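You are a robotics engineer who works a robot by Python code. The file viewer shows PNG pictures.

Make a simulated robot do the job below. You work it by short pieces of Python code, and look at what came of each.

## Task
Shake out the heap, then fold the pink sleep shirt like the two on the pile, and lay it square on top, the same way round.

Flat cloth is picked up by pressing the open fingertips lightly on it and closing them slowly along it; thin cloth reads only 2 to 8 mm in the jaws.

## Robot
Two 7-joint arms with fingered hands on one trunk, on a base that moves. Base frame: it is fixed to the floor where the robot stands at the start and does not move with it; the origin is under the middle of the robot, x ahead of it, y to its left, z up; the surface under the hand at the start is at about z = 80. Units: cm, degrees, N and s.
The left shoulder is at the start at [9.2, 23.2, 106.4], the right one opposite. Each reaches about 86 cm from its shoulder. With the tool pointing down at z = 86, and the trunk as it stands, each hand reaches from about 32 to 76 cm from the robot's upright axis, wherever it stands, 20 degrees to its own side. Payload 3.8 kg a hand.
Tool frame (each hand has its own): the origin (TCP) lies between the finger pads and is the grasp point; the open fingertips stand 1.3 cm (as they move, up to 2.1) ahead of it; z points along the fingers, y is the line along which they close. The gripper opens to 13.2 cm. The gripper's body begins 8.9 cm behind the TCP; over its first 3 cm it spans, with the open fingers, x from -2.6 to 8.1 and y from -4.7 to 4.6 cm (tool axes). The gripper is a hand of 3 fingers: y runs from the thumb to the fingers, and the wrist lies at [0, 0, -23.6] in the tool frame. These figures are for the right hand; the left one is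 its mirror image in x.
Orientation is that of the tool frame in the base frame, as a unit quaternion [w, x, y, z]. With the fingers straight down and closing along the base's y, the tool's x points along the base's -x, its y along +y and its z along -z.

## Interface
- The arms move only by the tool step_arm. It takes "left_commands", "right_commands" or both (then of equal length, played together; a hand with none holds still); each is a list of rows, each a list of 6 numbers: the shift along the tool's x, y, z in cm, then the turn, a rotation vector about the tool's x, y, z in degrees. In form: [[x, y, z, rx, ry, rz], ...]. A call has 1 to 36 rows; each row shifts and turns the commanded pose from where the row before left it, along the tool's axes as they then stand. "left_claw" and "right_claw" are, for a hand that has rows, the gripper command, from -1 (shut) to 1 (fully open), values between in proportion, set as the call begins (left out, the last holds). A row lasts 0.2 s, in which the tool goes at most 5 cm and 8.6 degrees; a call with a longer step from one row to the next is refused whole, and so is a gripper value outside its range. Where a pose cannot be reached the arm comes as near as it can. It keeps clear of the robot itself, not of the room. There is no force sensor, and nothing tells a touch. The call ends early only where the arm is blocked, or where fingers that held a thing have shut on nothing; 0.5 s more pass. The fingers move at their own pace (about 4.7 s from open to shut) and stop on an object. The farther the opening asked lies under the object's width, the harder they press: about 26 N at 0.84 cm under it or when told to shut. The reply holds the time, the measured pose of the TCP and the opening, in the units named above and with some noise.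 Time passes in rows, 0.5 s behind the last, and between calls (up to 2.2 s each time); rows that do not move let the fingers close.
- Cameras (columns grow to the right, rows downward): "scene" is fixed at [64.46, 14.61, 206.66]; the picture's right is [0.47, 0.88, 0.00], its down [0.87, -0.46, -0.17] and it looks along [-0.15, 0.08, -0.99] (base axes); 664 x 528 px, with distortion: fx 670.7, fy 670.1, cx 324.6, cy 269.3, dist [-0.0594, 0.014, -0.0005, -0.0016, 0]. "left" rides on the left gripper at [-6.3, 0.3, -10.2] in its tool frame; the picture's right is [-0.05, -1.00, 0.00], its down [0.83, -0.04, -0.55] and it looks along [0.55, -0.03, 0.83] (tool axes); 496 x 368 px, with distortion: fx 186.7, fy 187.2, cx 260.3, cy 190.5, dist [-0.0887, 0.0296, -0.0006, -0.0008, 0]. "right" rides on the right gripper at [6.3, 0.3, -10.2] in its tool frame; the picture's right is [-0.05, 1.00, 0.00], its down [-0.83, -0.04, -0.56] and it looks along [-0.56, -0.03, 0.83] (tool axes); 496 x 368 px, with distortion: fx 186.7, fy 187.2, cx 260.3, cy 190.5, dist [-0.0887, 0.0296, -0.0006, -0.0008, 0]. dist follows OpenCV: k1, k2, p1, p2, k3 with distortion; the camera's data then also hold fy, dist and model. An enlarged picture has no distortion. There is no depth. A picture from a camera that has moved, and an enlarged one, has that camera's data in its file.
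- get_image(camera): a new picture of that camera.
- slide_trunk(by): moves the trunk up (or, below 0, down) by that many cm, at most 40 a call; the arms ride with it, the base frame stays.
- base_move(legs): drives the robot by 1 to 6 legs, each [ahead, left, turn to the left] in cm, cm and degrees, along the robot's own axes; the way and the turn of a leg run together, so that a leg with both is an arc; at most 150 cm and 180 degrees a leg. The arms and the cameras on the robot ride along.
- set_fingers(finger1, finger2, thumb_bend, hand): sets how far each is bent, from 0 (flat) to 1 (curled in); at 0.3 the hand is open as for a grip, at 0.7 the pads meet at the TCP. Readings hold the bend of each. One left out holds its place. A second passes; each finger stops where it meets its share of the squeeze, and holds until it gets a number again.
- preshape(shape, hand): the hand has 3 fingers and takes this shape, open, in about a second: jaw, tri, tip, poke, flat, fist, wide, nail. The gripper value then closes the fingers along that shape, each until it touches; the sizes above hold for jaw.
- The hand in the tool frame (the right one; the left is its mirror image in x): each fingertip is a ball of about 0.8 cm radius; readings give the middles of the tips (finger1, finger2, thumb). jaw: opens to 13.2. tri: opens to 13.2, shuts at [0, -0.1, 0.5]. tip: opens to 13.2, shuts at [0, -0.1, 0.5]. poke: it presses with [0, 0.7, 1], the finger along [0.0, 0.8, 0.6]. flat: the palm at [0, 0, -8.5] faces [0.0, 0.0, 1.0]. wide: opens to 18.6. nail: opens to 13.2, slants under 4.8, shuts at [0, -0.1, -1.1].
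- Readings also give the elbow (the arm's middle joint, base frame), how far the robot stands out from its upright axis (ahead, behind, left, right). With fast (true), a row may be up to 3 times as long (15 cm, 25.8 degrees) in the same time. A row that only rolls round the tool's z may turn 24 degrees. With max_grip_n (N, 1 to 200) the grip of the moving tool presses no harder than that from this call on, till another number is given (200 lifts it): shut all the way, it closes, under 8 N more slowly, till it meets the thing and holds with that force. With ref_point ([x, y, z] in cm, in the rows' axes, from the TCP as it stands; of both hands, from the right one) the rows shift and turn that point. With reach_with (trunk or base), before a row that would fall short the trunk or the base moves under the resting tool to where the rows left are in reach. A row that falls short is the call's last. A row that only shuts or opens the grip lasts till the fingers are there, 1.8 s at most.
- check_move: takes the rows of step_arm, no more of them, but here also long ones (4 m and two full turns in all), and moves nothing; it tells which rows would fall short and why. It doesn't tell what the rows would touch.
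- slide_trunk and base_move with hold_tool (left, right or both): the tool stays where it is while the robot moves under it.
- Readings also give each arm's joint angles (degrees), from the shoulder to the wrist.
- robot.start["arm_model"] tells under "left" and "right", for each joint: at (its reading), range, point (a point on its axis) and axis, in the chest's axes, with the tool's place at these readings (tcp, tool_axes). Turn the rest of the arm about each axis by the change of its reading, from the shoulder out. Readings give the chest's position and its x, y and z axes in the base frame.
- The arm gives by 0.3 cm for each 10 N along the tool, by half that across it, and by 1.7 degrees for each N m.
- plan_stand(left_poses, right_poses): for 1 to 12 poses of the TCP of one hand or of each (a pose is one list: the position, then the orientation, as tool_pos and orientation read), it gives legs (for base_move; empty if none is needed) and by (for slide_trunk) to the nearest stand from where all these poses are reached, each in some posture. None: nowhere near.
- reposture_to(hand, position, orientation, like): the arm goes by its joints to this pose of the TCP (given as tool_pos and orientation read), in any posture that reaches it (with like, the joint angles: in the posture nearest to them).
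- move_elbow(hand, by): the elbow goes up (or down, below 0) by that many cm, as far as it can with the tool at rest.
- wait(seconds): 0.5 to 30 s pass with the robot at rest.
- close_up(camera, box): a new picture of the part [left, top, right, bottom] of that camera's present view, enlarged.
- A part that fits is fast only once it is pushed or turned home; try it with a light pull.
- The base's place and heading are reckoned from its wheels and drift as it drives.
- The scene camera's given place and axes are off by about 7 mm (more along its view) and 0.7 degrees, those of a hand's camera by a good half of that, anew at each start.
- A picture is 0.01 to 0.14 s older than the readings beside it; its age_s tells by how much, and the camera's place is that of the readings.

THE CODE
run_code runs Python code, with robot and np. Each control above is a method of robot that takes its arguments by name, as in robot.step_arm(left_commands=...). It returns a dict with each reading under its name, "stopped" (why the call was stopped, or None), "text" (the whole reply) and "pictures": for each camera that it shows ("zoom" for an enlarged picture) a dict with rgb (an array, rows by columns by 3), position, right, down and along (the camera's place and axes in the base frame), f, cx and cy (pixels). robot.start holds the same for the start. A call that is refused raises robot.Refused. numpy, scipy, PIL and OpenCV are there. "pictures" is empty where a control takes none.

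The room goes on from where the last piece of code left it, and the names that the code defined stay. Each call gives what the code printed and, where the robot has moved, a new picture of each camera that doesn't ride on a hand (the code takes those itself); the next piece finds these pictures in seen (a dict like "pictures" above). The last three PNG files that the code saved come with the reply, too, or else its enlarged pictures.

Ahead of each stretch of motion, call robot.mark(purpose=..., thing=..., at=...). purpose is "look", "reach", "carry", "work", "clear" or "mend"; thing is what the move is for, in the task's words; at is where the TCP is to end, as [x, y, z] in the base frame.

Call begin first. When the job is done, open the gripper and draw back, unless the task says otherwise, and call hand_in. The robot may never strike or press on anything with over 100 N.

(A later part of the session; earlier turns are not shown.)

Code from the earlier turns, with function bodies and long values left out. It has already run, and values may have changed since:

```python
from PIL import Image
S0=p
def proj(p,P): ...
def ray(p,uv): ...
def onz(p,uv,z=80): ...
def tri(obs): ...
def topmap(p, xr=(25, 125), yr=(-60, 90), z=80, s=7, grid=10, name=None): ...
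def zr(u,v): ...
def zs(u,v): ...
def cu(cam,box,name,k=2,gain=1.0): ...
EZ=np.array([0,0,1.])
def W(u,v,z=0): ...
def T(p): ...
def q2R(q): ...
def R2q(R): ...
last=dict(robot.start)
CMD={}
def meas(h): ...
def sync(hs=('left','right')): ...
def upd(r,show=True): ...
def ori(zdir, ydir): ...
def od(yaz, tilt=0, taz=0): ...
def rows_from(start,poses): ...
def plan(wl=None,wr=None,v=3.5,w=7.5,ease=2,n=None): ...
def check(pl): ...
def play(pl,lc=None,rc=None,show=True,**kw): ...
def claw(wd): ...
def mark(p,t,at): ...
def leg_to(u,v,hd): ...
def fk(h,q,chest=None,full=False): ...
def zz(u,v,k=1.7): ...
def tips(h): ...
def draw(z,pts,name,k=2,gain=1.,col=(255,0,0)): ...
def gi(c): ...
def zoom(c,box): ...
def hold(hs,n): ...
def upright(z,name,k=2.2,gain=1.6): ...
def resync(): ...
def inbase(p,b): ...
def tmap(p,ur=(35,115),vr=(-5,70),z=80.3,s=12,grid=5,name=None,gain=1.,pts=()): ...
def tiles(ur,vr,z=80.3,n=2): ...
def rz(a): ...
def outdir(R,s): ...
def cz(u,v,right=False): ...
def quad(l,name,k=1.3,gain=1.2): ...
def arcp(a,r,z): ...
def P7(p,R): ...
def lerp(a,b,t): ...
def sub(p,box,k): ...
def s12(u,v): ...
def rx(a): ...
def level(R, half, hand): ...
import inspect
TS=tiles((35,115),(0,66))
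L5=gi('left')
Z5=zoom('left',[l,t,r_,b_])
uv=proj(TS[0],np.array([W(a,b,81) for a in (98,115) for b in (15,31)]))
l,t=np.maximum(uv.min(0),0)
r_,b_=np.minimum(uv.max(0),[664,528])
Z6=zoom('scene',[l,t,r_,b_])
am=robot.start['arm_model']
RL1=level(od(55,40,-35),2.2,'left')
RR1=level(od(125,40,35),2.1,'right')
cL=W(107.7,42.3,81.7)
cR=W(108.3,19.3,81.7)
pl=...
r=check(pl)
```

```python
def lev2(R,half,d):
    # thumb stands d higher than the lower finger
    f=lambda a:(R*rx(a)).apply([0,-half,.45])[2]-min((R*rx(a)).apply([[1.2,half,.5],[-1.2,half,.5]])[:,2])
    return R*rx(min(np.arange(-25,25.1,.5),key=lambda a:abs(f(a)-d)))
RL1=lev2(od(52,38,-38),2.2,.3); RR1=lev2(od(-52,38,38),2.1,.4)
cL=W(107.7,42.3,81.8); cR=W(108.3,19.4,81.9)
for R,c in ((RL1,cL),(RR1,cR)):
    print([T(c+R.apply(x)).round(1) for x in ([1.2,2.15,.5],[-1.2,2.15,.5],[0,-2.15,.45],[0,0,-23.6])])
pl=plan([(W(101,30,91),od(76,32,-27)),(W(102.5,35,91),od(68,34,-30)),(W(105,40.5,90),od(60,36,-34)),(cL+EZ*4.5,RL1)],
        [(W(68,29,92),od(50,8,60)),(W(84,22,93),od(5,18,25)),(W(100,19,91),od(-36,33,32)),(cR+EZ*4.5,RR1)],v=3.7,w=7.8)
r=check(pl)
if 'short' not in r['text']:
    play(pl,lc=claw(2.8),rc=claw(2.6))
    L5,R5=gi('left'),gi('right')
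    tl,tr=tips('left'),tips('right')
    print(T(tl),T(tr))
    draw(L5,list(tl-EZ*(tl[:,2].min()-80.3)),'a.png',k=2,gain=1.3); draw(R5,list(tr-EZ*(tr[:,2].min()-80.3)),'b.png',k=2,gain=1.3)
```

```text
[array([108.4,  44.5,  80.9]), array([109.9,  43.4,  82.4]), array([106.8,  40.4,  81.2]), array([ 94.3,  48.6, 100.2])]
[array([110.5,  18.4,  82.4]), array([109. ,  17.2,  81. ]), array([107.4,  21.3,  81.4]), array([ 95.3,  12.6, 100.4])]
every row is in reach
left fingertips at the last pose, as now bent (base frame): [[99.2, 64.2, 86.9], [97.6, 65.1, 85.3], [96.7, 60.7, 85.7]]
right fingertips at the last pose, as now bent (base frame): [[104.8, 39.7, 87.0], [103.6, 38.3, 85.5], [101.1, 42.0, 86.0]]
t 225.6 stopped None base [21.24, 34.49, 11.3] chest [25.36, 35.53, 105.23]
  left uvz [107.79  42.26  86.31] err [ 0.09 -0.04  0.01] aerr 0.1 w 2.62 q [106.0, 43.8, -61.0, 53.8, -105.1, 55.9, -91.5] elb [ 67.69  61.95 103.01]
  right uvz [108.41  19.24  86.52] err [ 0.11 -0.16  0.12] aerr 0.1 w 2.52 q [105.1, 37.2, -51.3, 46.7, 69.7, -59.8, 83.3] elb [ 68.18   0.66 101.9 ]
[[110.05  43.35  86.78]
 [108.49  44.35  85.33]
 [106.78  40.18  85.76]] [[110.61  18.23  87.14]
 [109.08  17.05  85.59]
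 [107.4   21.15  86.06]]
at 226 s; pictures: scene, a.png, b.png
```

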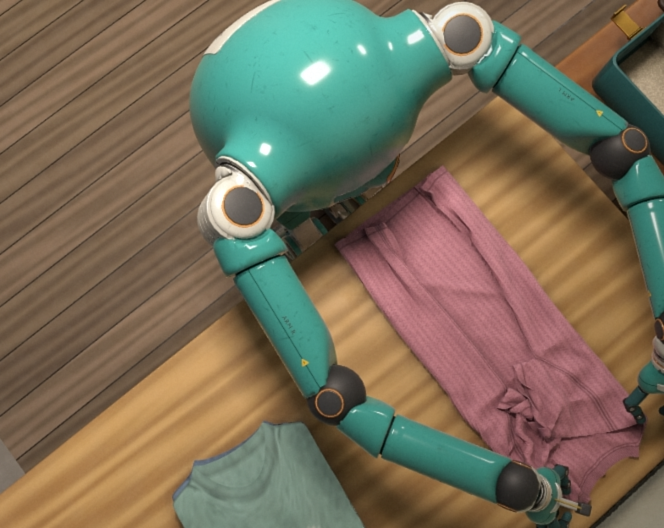

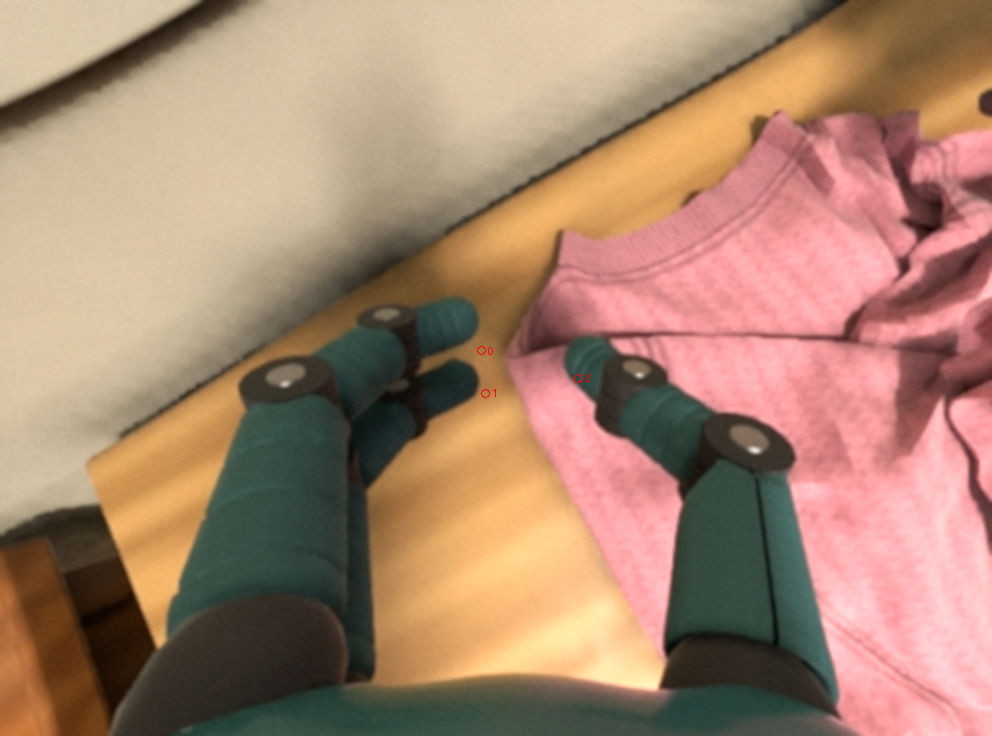

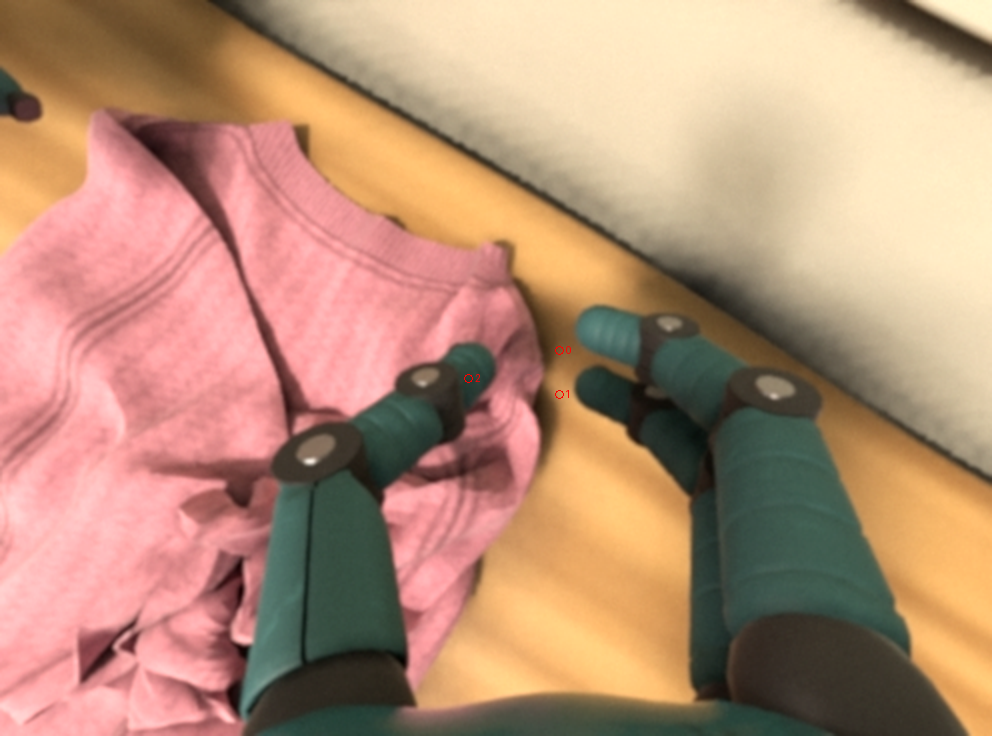

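```python
def zmap(cam,ur,vr,z,s,pts=(),gain=1.25,name=None):
    P=gi(cam); uv=proj(P,np.array([W(a,b,z) for a in ur for b in vr])); h,w=P['rgb'].shape[:2]
    l,t=np.maximum(uv.min(0),0);r_,b_=np.minimum(uv.max(0),[w,h])
    return tmap([P,zoom(cam,[l,t,r_,b_])],ur=ur,vr=vr,z=z,s=s,pts=pts,gain=gain,name=name)
a=zmap('left',(101,115),(35,48),80.7,40,[T(x)[:2] for x in tl]); b=zmap('right',(101,115),(14,27),80.9,40,[T(x)[:2] for x in tr])
Image.fromarray(np.concatenate([np.array(a),np.array(b)],1)).save('a.png')
TS=tiles((35,115),(0,66)); tmap(TS,ur=(38,118),vr=(-5,70),s=13,name='b.png',gain=1.1)
```

```text
at 226 s; pictures: a.png, b.png
```

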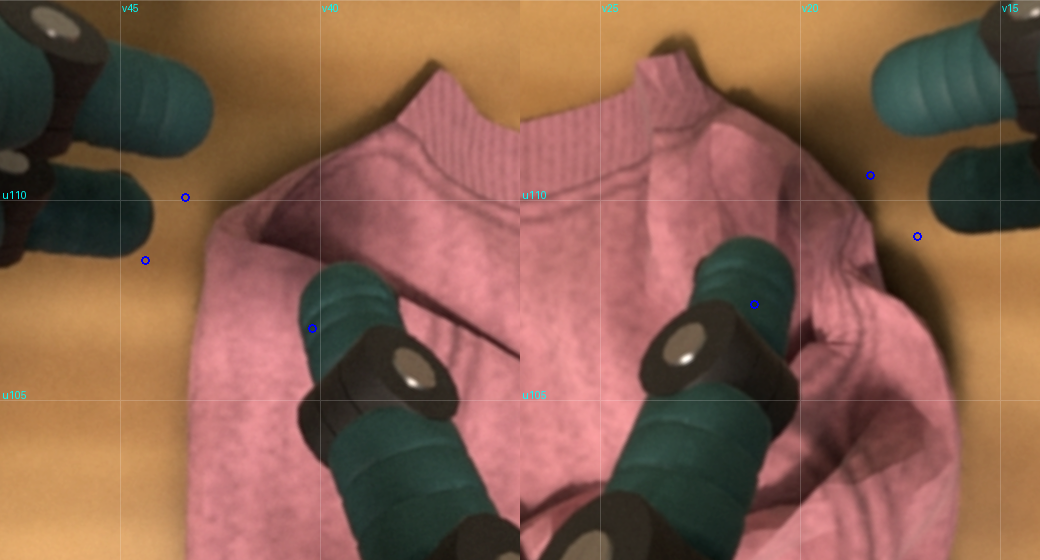

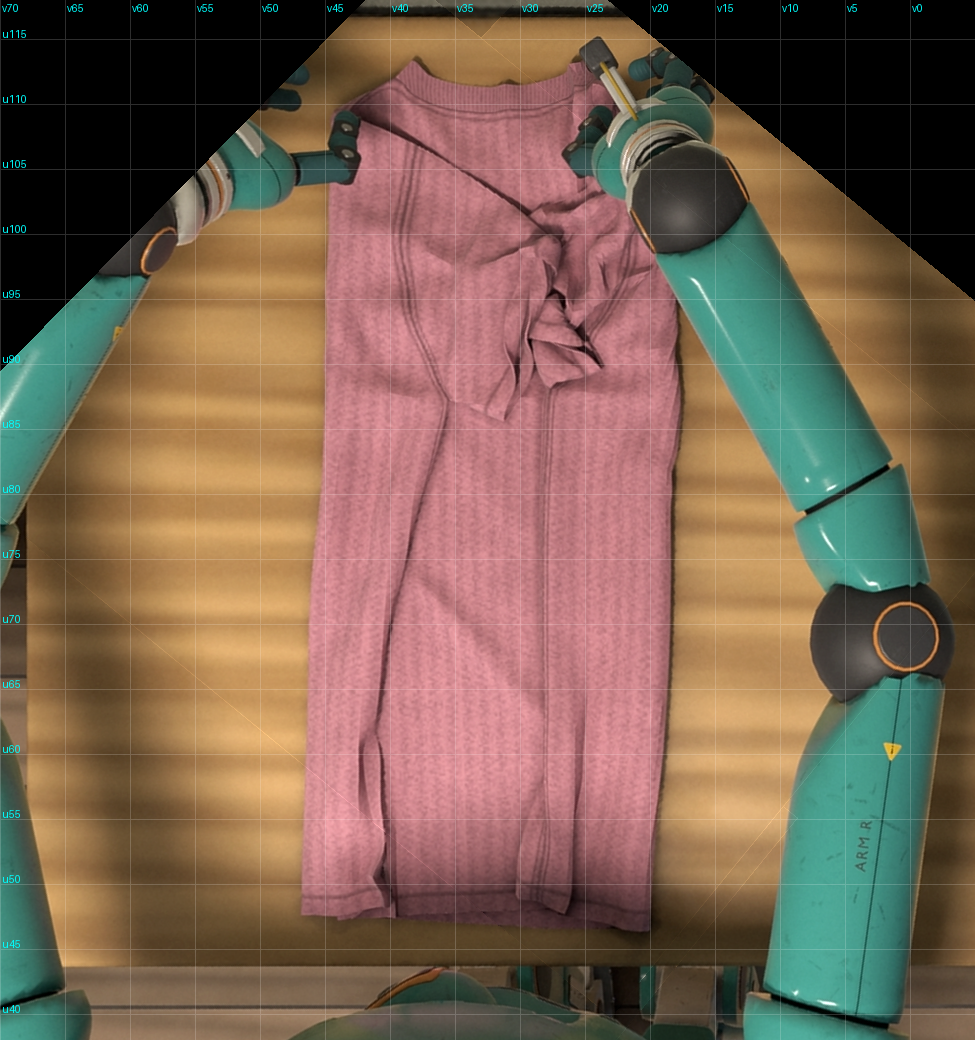

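```python
cL=W(107.6,42.2,81.7); cR=W(108.7,19.2,81.75)
pl=plan([(cL+EZ*2,RL1),(cL,RL1)],[(cR+EZ*2,RR1),(cR,RR1)],v=1.6)
r=check(pl)
if 'short' not in r['text']:
    play(pl)
    print(T(tips('left')),T(tips('right')))
    quad([gi('left'),gi('right')],'a.png',k=1.5,gain=1.25)
    a=zoom('left',[190,120,340,230]); b=zoom('right',[190,120,340,230]); quad([a,b],'b.png',k=1.2,gain=1.25)
```

```text
every row is in reach
left fingertips at the last pose, as now bent (base frame): [[99.3, 64.2, 82.2], [97.5, 65.0, 80.7], [96.6, 60.5, 81.1]]
right fingertips at the last pose, as now bent (base frame): [[105.3, 39.6, 82.4], [104.0, 38.2, 80.9], [101.5, 41.9, 81.3]]
t 226.8 stopped None base [21.24, 34.49, 11.3] chest [25.38, 35.55, 104.98]
  left uvz [107.66  42.17  81.71] err [ 0.06 -0.03  0.01] aerr 0.1 w 2.62 q [102.7, 42.5, -61.9, 53.1, -106.5, 51.8, -91.3] elb [ 67.54  61.77 100.61]
  right uvz [108.85  19.03  82.09] err [ 0.15 -0.17  0.34] aerr 0.1 w 2.52 q [103.2, 35.7, -54.2, 43.4, 71.4, -54.4, 81.3] elb [ 68.08   1.18 100.  ]
[[109.93  43.26  82.18]
 [108.36  44.27  80.74]
 [106.65  40.09  81.16]] [[111.05  18.02  82.71]
 [109.52  16.84  81.17]
 [107.84  20.94  81.62]]
at 231 s; pictures: scene, a.png, b.png
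```

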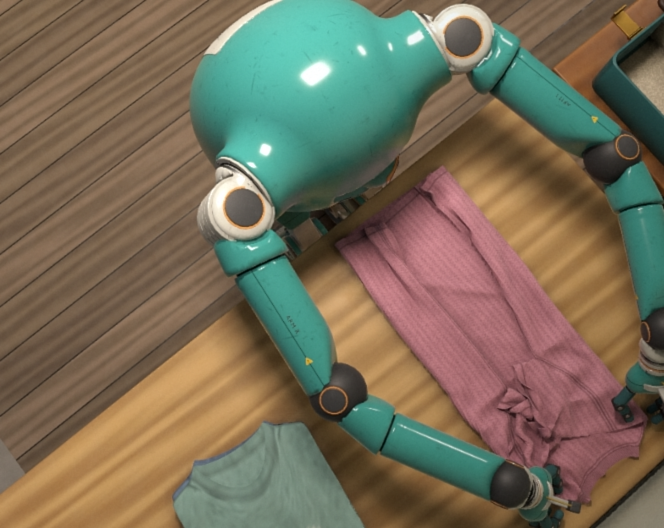

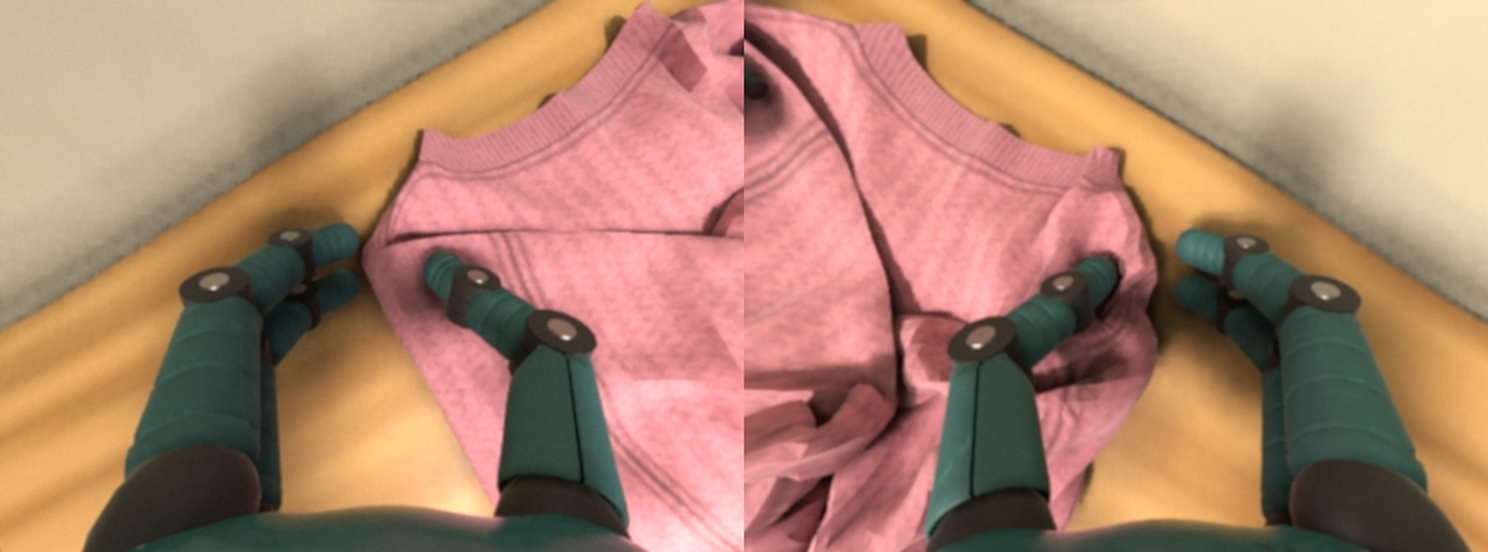

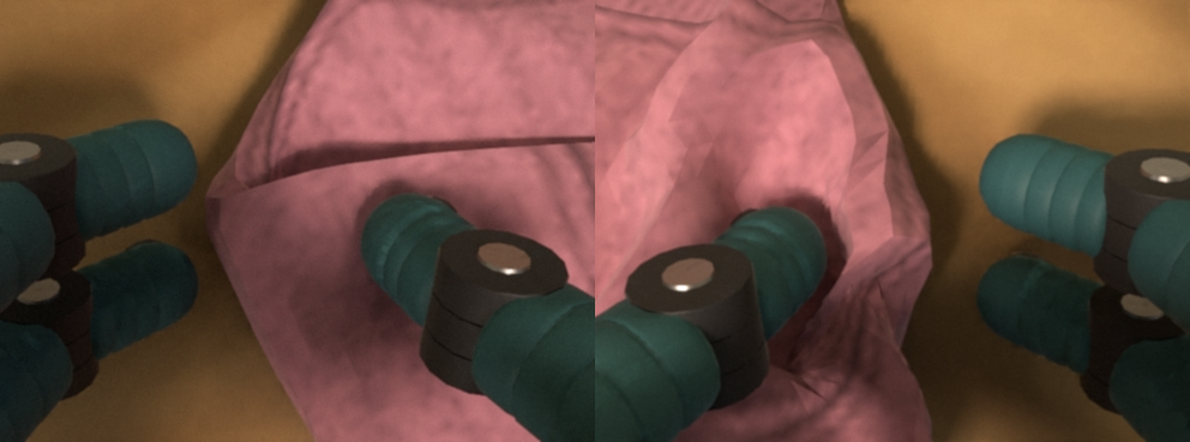

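```python
cL=W(107.6,42.2,81.4)
pl={'left':[(cL,RL1)],'right':[CMD['right']]}
play(pl)
play(hold(('left','right'),9),lc=-1,rc=-1)
print(T(tips('left')),T(tips('right')))
quad([gi('left'),gi('right')],'a.png',k=1.5,gain=1.25)
a=zoom('left',[190,120,340,230]); b=zoom('right',[190,120,340,230]); quad([a,b],'b.png',k=1.2,gain=1.25)
```

```text
t 234.0 stopped None base [21.24, 34.49, 11.3] chest [25.37, 35.55, 104.97]
  left uvz [107.64  42.2   81.5 ] err [ 0.04 -0.    0.1 ] aerr 0.1 w 2.62 q [102.4, 42.5, -62.0, 53.2, -106.6, 51.6, -91.2] elb [ 67.56  61.89 100.48]
  right uvz [108.83  19.02  82.08] err [ 0.13 -0.18  0.33] aerr 0.1 w 2.52 q [103.2, 35.8, -54.2, 43.5, 71.3, -54.5, 81.4] elb [ 68.08   1.18 100.  ]
t 238.2 stopped None base [21.24, 34.49, 11.3] chest [25.34, 35.52, 104.97]
  left uvz [107.69  42.21  81.52] err [0.09 0.01 0.12] aerr 0.1 w 0.0 q [102.5, 42.3, -61.9, 52.9, -106.5, 51.6, -91.5] elb [ 67.55  61.76 100.51]
  right uvz [108.9   18.88  82.3 ] err [ 0.2  -0.32  0.55] aerr 0.4 w 0.0 q [103.3, 35.9, -54.2, 43.5, 71.2, -54.5, 81.4] elb [ 68.06   1.08 100.09]
[[108.49  41.3   82.  ]
 [107.66  43.13  80.28]
 [107.65  41.71  81.15]] [[109.8   19.71  82.71]
 [109.11  17.67  81.05]
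 [109.    19.11  81.97]]
at 238 s; pictures: scene, a.png, b.png
```

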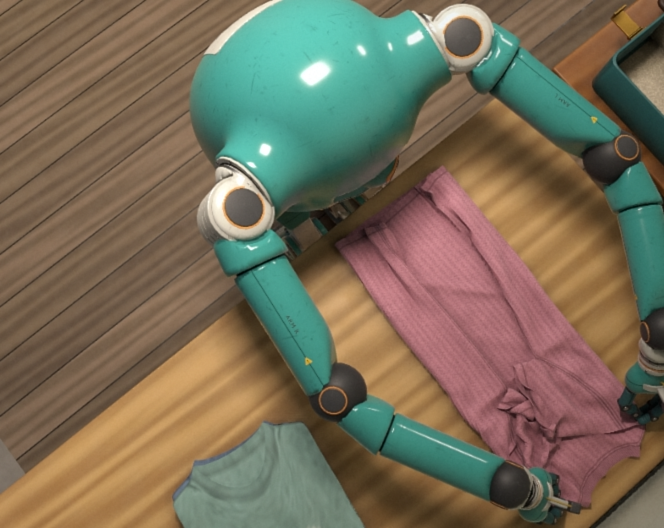

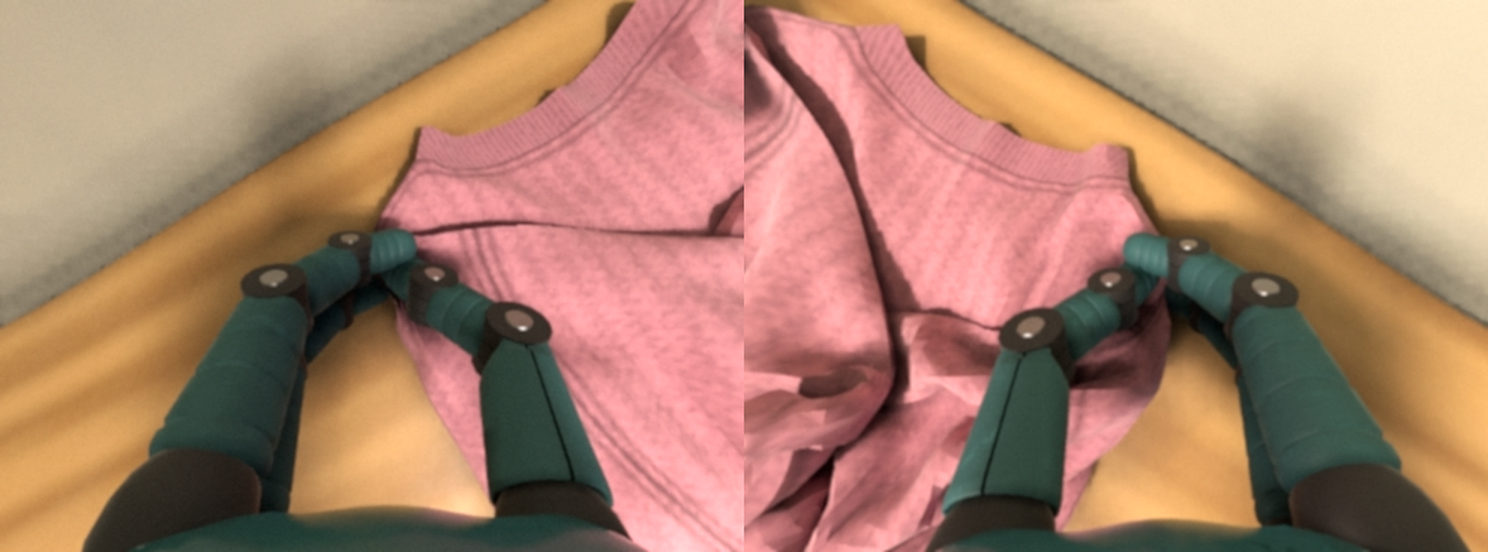

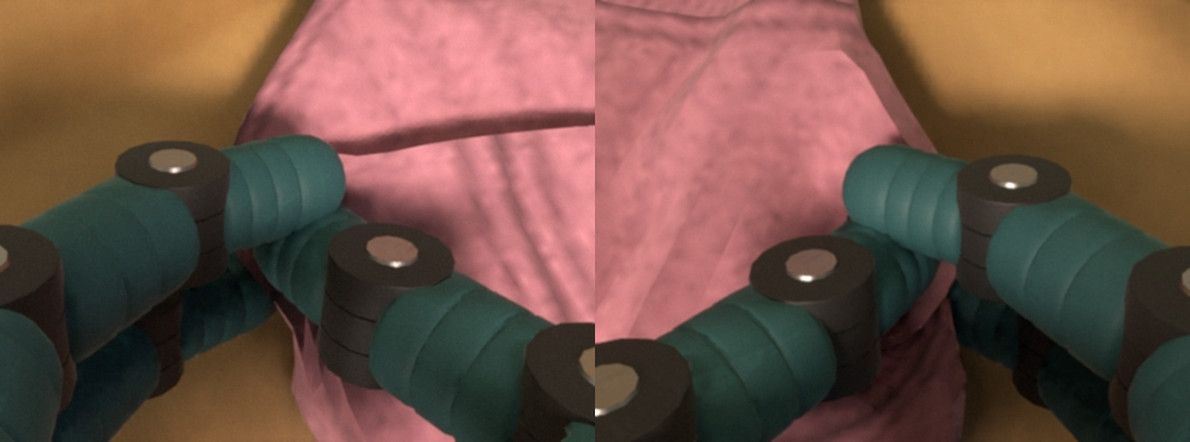

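```python
mark('work','pink sleep shirt (fold in half)',W(48,44,83))
pl=plan([(W(107.3,42.3,83.3),RL1),(W(106.3,42.4,86),od(47,34,-32))],[(W(108.4,18.6,83.8),RR1),(W(107.2,17.4,86.5),od(-47,34,32))],v=1.6)
r=check(pl)
if 'short' not in r['text']:
    play(pl)
    quad([gi('left'),gi('right')],'a.png',k=1.5,gain=1.25)
    TS=tiles((75,115),(8,55)); tmap(TS,ur=(76,118),vr=(6,56),s=20,name='b.png',gain=1.1)
```

```text
every row is in reach
left fingertips at the last pose, as now bent (base frame): [[96.8, 61.8, 86.4], [95.7, 63.6, 84.9], [95.9, 62.1, 85.6]]
right fingertips at the last pose, as now bent (base frame): [[102.4, 39.2, 86.9], [102.3, 37.0, 85.4], [101.8, 38.4, 86.2]]
t 239.9 stopped None base [21.24, 34.49, 11.3] chest [25.42, 35.54, 104.97]
  left uvz [106.36  42.35  86.1 ] err [ 0.06 -0.05  0.1 ] aerr 0.3 w 0.0 q [107.3, 43.4, -60.0, 50.6, -98.8, 61.4, -103.9] elb [ 67.92  61.59 103.31]
  right uvz [107.36  17.2   86.6 ] err [ 0.16 -0.2   0.1 ] aerr 0.2 w 0.0 q [107.0, 38.9, -52.3, 44.0, 75.7, -64.7, 72.0] elb [ 68.24   0.01 102.81]
at 241 s; pictures: scene, a.png, b.png
```

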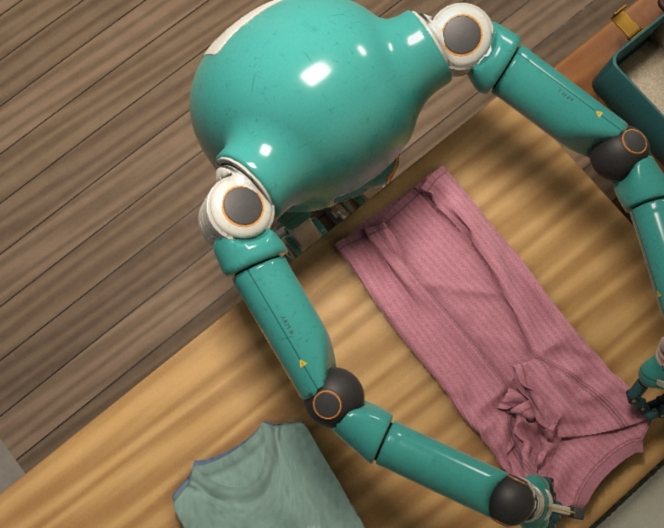

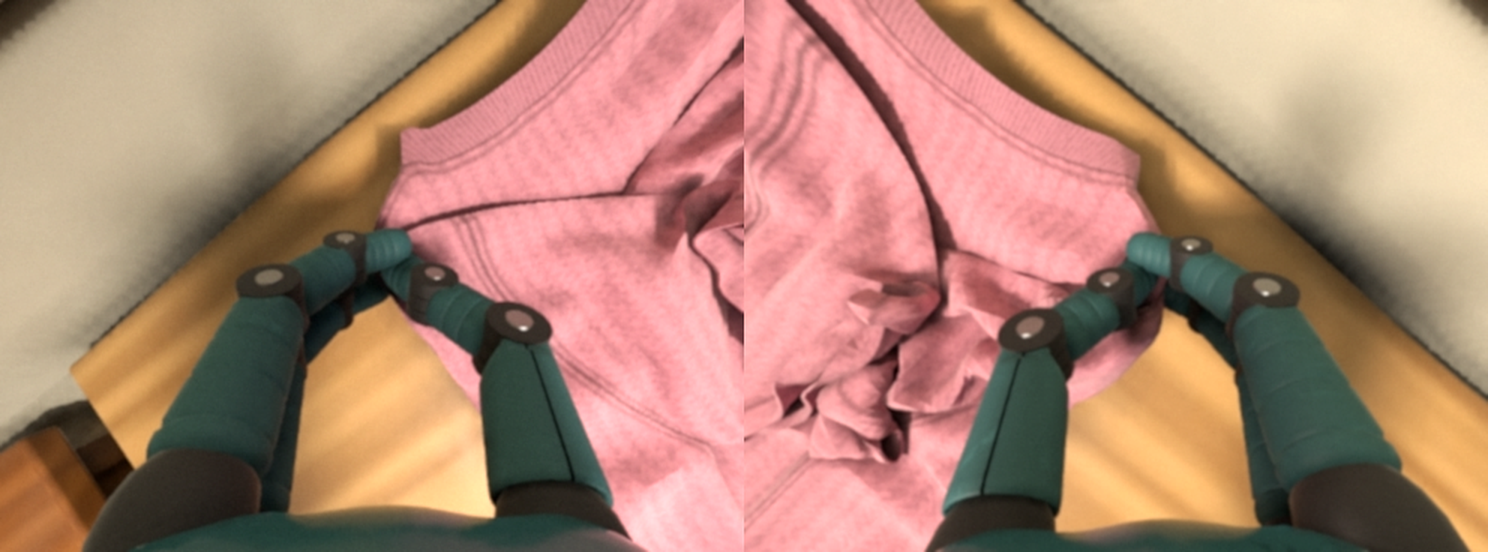

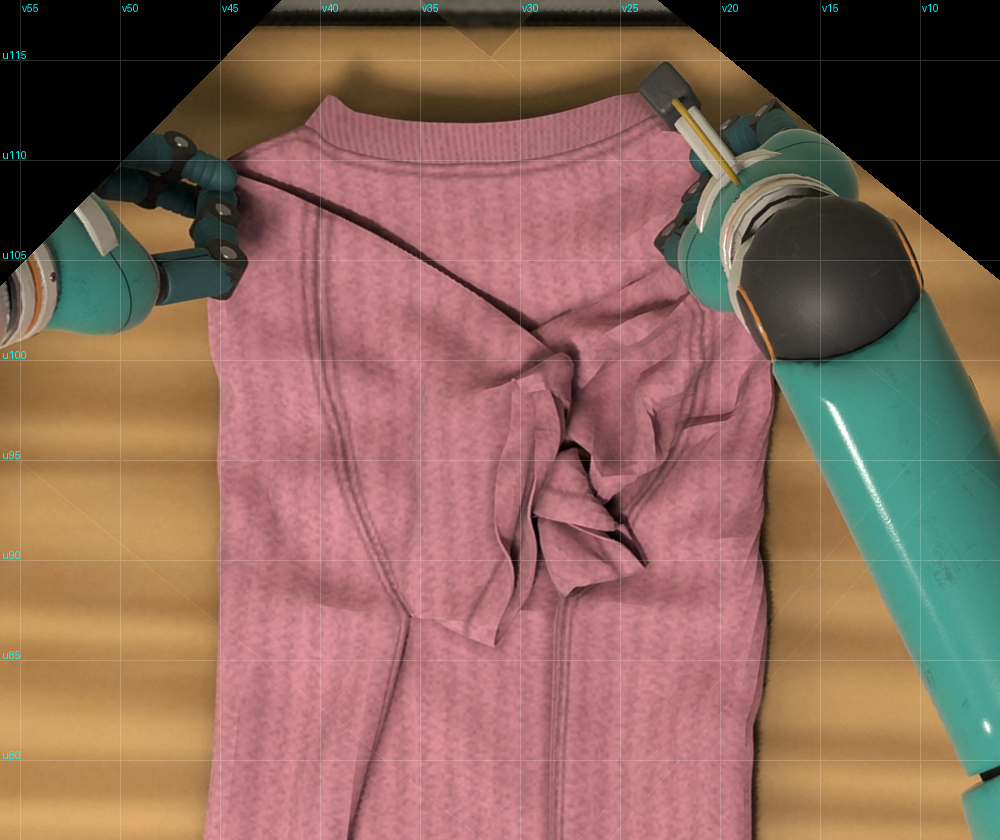

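```python
OFF={'left':np.array([.6,0,.6]),'right':np.array([-.6,0,.6])}
def pin(h): return T(CMD[h][0]+CMD[h][1].apply(OFF[h]))
def wp(h,u,v,z,yaz,tilt,taz):
    s=1 if h=='left' else -1
    R=od(s*yaz,tilt,s*taz); return (W(u,v,z)-R.apply(OFF[h]),R)
print(pin('left'),pin('right'),np.linalg.norm(pin('left')-pin('right')))
def arc(rows,sh=0,dv=25.6):
    return ([wp('left',u+sh,vc+dv/2,z,y,t,a) for u,vc,z,y,t,a in rows],[wp('right',u+sh+.6,vc-dv/2,z+.3,y,t,a) for u,vc,z,y,t,a in rows])
A1=[(102.5,30,89.5,30,33,-42),(96,30.3,92.3,5,33,-55),(88,30.7,93,-25,32,-70)]
for sh in (14,18):
  for yf,tf,af in ((-70,30,-90),(-80,35,-95),(-60,30,-90)):
    A2=[(88-sh-5,31.3,92.5,-45,31,-80),(62,31.7,90,yf+8,tf,af),(55,32,86,yf,tf,af),(49,32.3,83.5,yf,tf,af)]
    a,b=arc(A1); c,d=arc(A2,sh)
    print(sh,yf,tf,af); r=robot.check_move(**{h+'_commands':rows_from(CMD[h],x) for h,x in plan(a+c,b+d,v=3.5).items()}); print(r['text'].split('left fingertips')[0][:500])
```

```text
[106.23  42.58  85.17] [107.13  17.22  85.67] 25.376981062065454
14 -70 30 -90
left hand would fall short: row 14, 15, 16 (row 14: joint 7 at its end (1 is at the shoulder); short by 1.1 cm and 3.0 degrees; another posture of the arm reaches the last pose; with reach_with the robot looks for a place from which the rows are in reach)

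14 -80 35 -95
left hand would fall short: row 14, 15, 16, 17 (row 14: joint 7 at its end (1 is at the shoulder); short by 1.6 cm and 6.0 degrees; another posture of the arm reaches the last pose; with reach_with the robot looks for a place from which the rows are in reach)

14 -60 30 -90
every row is in reach

18 -70 30 -90
left hand would fall short: row 14, 15, 16 (row 14: joint 7 at its end (1 is at the shoulder); short by 0.7 cm and 4.0 degrees; another posture of the arm reaches the last pose; with reach_with the robot looks for a place from which the rows are in reach)

18 -80 35 -95
left hand would fall short: row 14, 15, 16, 17 (row 14: joint 7 at its end (1 is at the shoulder); short by 0.9 cm and 6.0 degrees; another posture of the arm reaches the last pose; with reach_with the robot looks for a place from which the rows are in reach)

18 -60 30 -90
left hand would fall short: row 14, 15 (row 14: joint 7 at its end (1 is at the shoulder); short by 0.8 cm and 2.0 degrees; another posture of the arm reaches the last pose; with reach_with the robot looks for a place from which the rows are in reach)
at 241 s; pictures: scene
```

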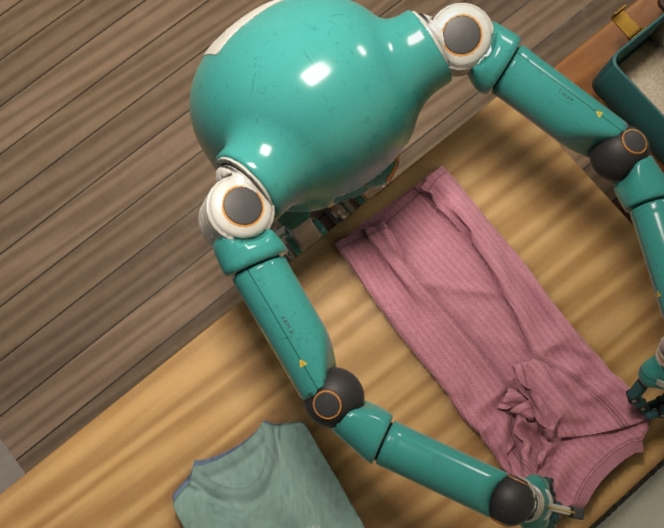

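```python
A1=[(102.5,30,89.5,32,33,-42),(96,30.3,92.3,8,33,-55),(87,30.7,93,-20,32,-70)]
a,b=arc(A1,dv=25.4); pl=plan(a,b,v=3.0,w=7)
r=check(pl)
if 'short' not in r['text']:
    play(pl)
    quad([gi('left'),gi('right')],'a.png',k=1.5,gain=1.25)
    TS=tiles((65,115),(8,58)); tmap(TS,ur=(66,118),vr=(4,60),s=18,name='b.png',gain=1.1)
```

```text
every row is in reach
left fingertips at the last pose, as now bent (base frame): [[76.3, 58.3, 93.9], [77.5, 60.3, 92.9], [76.1, 59.4, 93.2]]
right fingertips at the last pose, as now bent (base frame): [[81.5, 36.1, 94.2], [83.6, 34.9, 93.4], [81.9, 35.1, 93.7]]
t 244.2 stopped None base [21.24, 34.49, 11.3] chest [25.36, 35.53, 105.16]
  left uvz [86.77 43.29 93.71] err [ 0.11  0.09 -0.04] aerr 0.2 w 0.0 q [99.0, 68.4, -48.4, 94.0, -78.3, 76.1, -151.5] elb [ 61.22  74.38 105.49]
  right uvz [87.39 18.02 94.13] err [ 0.12 -0.18  0.08] aerr 0.2 w 0.0 q [97.6, 62.4, -42.7, 91.5, 96.9, -81.0, 30.4] elb [ 62.6  -12.81 103.8 ]
at 245 s; pictures: scene, a.png, b.png
```

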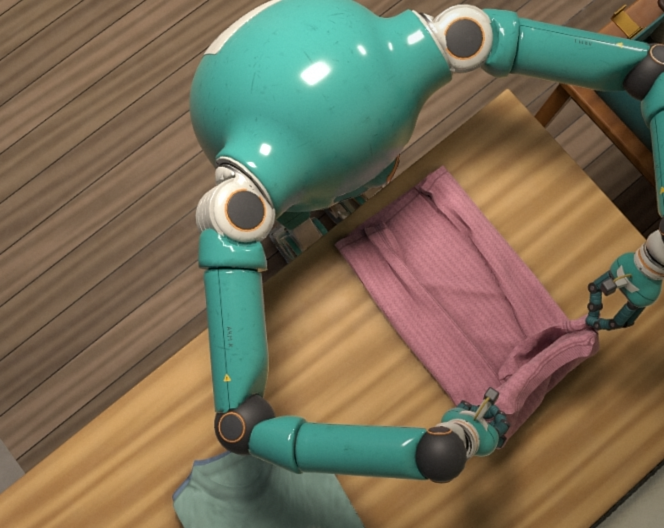

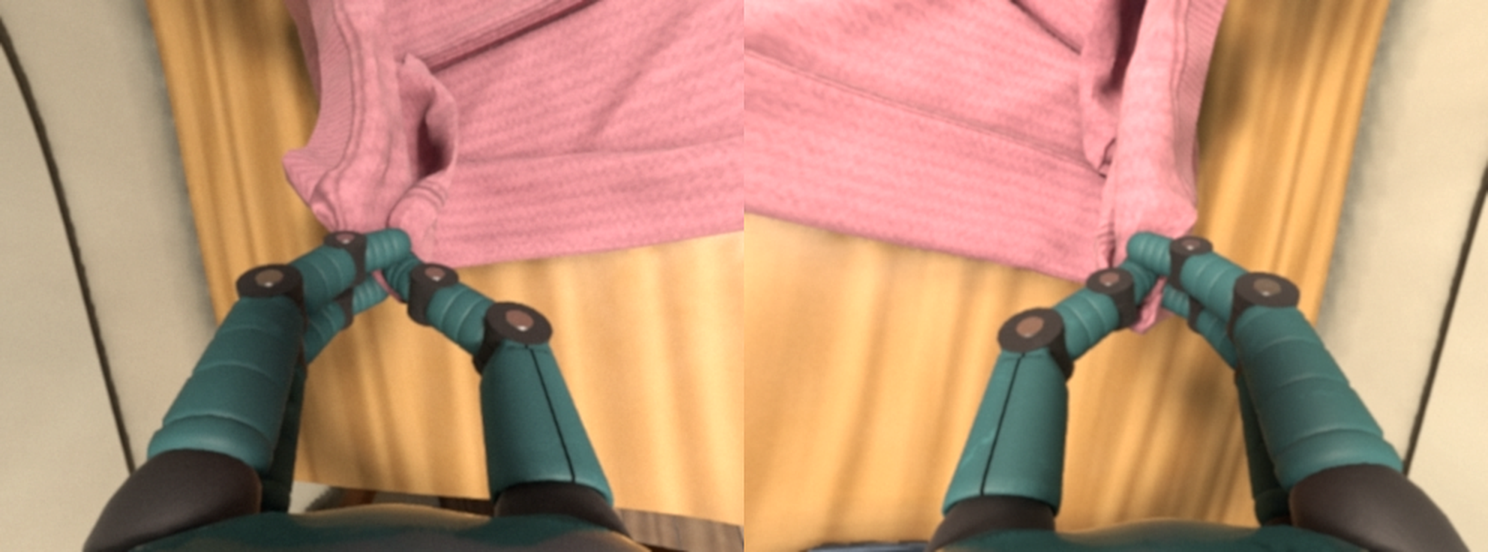

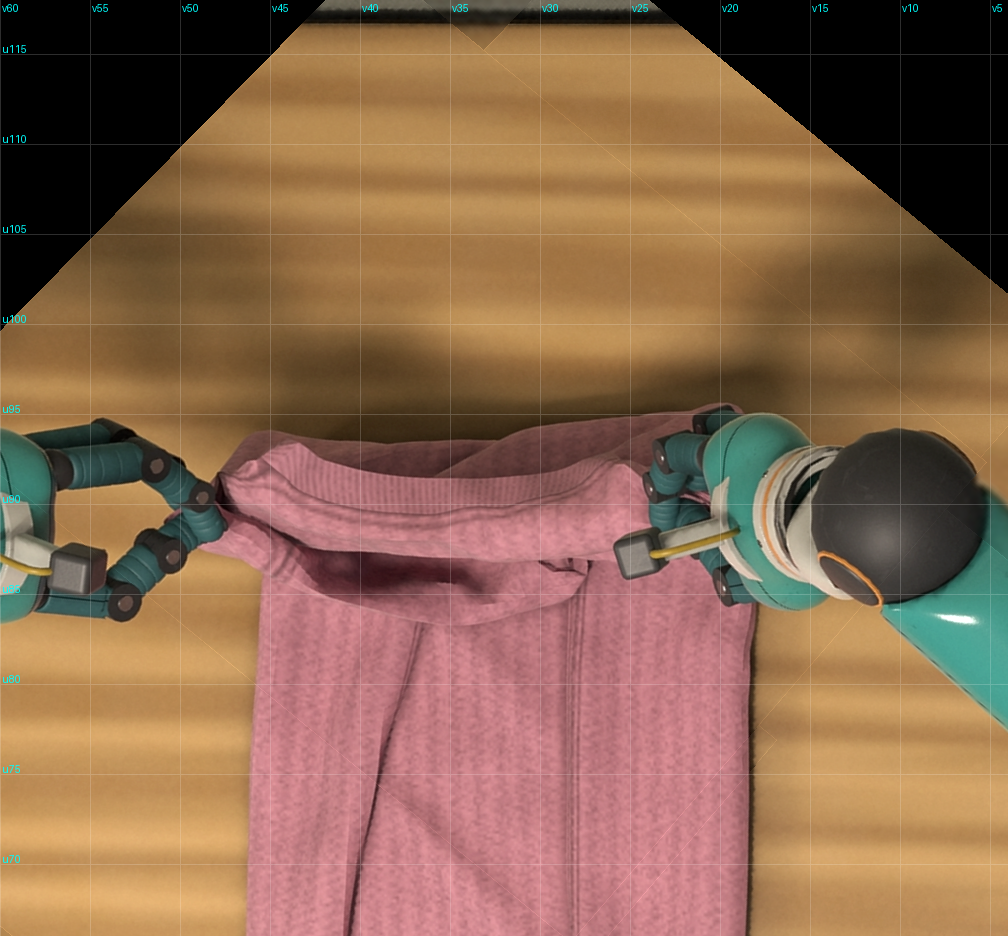

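```python
L6,R6=gi('left'),gi('right')
Z=zoom('scene',[470,0,664,230])
draw(Z,[],'a.png',k=1.3,gain=1.2)
draw(R6,[W(60,80,z) for z in (60,80,100,110)]+[W(80,80,z) for z in (60,80,100,110)],'b.png',k=2,gain=1.1)
draw(S0,[],'c.png',k=1.4,gain=1.1)
```

```text
Traceback (most recent call last):
  File "code109", line 4, in <module>
    draw(R6,[W(60,80,z) for z in (60,80,100,110)]+[W(80,80,z) for z in (60,80,100,110)],'b.png',k=2,gain=1.1)
    ~~~~^^^^^^^^^^^^^^^^^^^^^^^^^^^^^^^^^^^^^^^^^^^^^^^^^^^^^^^^^^^^^^^^^^^^^^^^^^^^^^^^^^^^^^^^^^^^^^^^^^^^^
  File "code8", line 8, in draw
    u,v=(proj(z,P)+.5)*k-.5; d.ellipse([u-4,v-4,u+4,v+4],outline=col); d.text((u+6,v-6),str(i),fill=col)
                                                                       ~~~~~~^^^^^^^^^^^^^^^^^^^^^^^^^^^
SystemError: <method 'draw_bitmap' of 'ImagingDraw' objects> returned a result with an exception set
at 245 s; pictures: a.png
```

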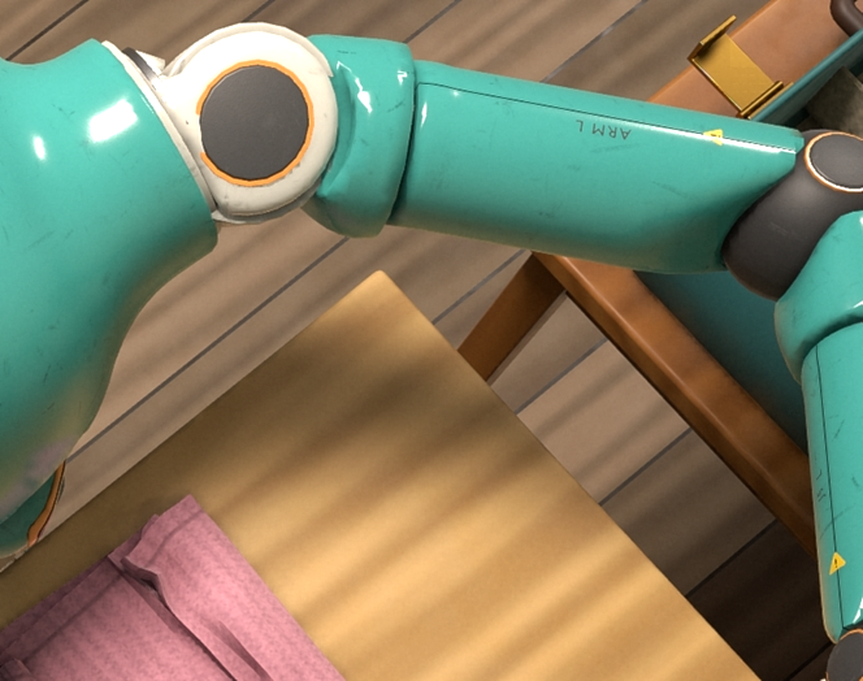

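```python
def ride(leg):
    # drive, and keep the commanded hand poses fixed to the base
    b0=np.array(last['robot x, y, heading']); old={h:(CMD[h],meas(h)) for h in CMD}
    r=robot.base_move(legs=leg); upd(r,False)
    for h in CMD:
        (pc,Rc),(pm,Rm)=old[h]; p,R=meas(h); D=R*Rm.inv()
        CMD[h]=(p+D.apply(pc-pm),D*Rc)
    upd(r); print('base uv',T(np.r_[last['robot x, y, heading'][:2],0])); return r
r=ride([[-15,0.8,0]])
print(pin('left'),pin('right'))
quad([gi('left'),gi('right')],'a.png',k=1.5,gain=1.25)
TS=tiles((42,100),(8,58)); tmap(TS,ur=(42,100),vr=(4,60),s=17,name='b.png',gain=1.1)
```

```text
t 246.4 stopped None base [6.07, 32.61, 11.1] chest [10.65, 33.4, 105.16]
  left uvz [71.89 44.05 93.75] err [ 0.11  0.09 -0.04] aerr 0.2 w 0.0 q [99.1, 68.3, -48.4, 93.9, -78.3, 76.2, -151.4] elb [ 46.38  75.23 105.5 ]
  right uvz [72.59 18.88 94.16] err [ 0.12 -0.18  0.08] aerr 0.2 w 0.0 q [97.5, 62.4, -42.6, 91.6, 96.7, -80.7, 30.4] elb [ 47.78 -11.97 103.71]
base uv [12.4  30.77  0.  ]
[72.13 44.15 93.04] [72.81 18.86 93.33]
at 247 s; pictures: scene, a.png, b.png
```

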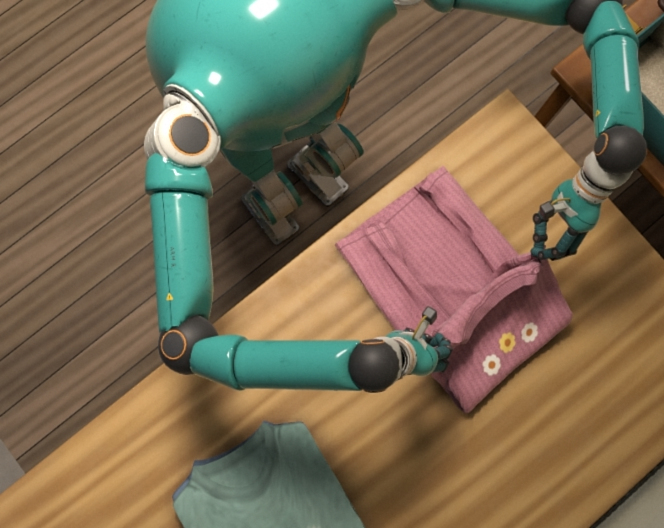

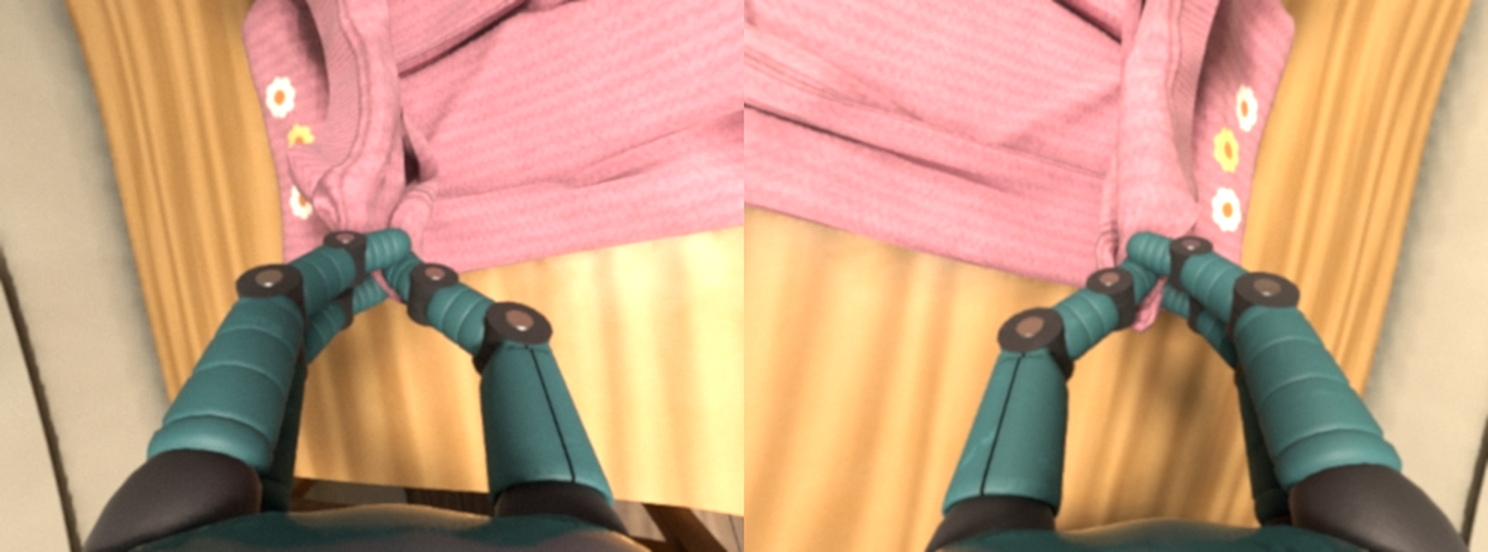

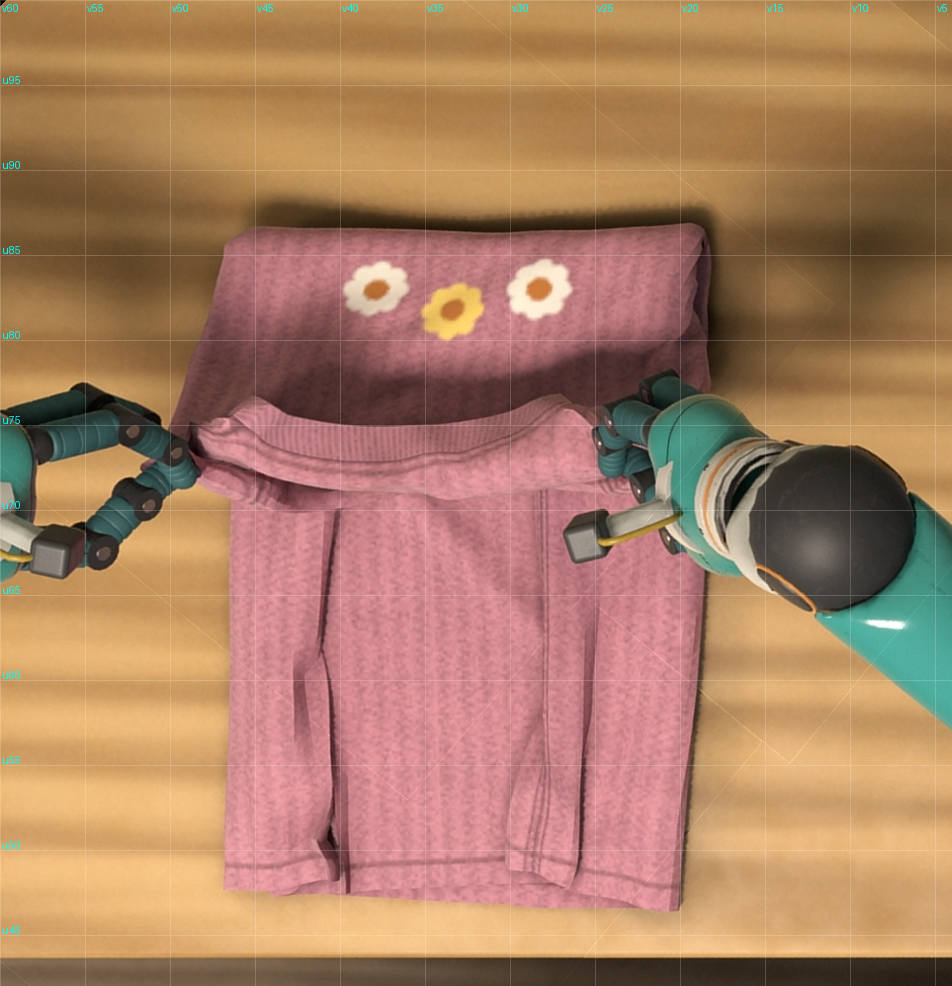

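```python
def arc2(rows):
    return ([wp('left',u+du,vc+dv/2,z,y,t,a) for u,vc,z,y,t,a,dv,du in rows],[wp('right',u+.6-du,vc-dv/2,z+.3,y,t,a) for u,vc,z,y,t,a,dv,du in rows])
for yf,tf,af in ((-65,32,-95),(-60,32,-95),(-55,32,-90)):
    a,b=arc2([(66,31.8,92,-38,32,-80,25.8,.1),(58,32.2,88.6,yf,tf,af,26.2,.3)]); pl=plan(a,b,v=3.0,w=7)
    r=check(pl)
    if 'short' not in r['text']:
        print(yf); play(pl)
        quad([gi('left'),gi('right')],'a.png',k=1.5,gain=1.25)
        TS=tiles((42,90),(8,58)); tmap(TS,ur=(40,92),vr=(4,60),s=17,name='b.png',gain=1.1)
        break
```

```text
left hand would fall short: row 7, 8, 9 (row 7: joint 7 at its end (1 is at the shoulder); short by 1.7 cm and 6.0 degrees; another posture of the arm reaches the last pose; with reach_with the robot looks for a place from which the rows are in reach)
left fingertips at the last pose, as now bent (base frame): [[46.9, 55.3, 89.2], [49.3, 55.9, 88.7], [47.6, 56.2, 88.6]]
right fingertips at the last pose, as now bent (base frame): [[51.8, 30.4, 89.5], [54.3, 30.9, 89.1], [52.9, 29.9, 89.1]]
left hand would fall short: row 7, 8 (row 7: joint 7 at its end (1 is at the shoulder); short by 1.9 cm and 5.0 degrees; another posture of the arm reaches the last pose; with reach_with the robot looks for a place from which the rows are in reach)
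left fingertips at the last pose, as now bent (base frame): [[47.0, 55.2, 89.3], [49.3, 56.0, 88.6], [47.6, 56.2, 88.6]]
right fingertips at the last pose, as now bent (base frame): [[51.9, 30.5, 89.6], [54.4, 30.9, 89.1], [52.9, 29.9, 89.2]]
every row is in reach
left fingertips at the last pose, as now bent (base frame): [[47.1, 55.1, 89.3], [49.3, 56.1, 88.6], [47.6, 56.1, 88.6]]
right fingertips at the last pose, as now bent (base frame): [[51.9, 30.7, 89.6], [54.5, 30.8, 89.1], [52.9, 30.0, 89.2]]
-55
t 249.1 stopped None base [6.02, 32.61, 11.1] chest [10.65, 33.4, 105.15]
  left uvz [57.97 45.43 89.19] err [ 0.16  0.1  -0.1 ] aerr 0.3 w 0.0 q [66.2, 56.8, -8.7, 117.4, -84.8, 99.6, -172.4] elb [41.74 75.94 91.61]
  right uvz [57.9  18.91 89.69] err [ 0.09 -0.17  0.1 ] aerr 0.4 w 0.0 q [82.5, 72.5, -36.1, 118.2, 105.0, -77.5, 8.5] elb [ 42.25 -17.61 101.51]
at 255 s; pictures: scene, a.png, b.png
```

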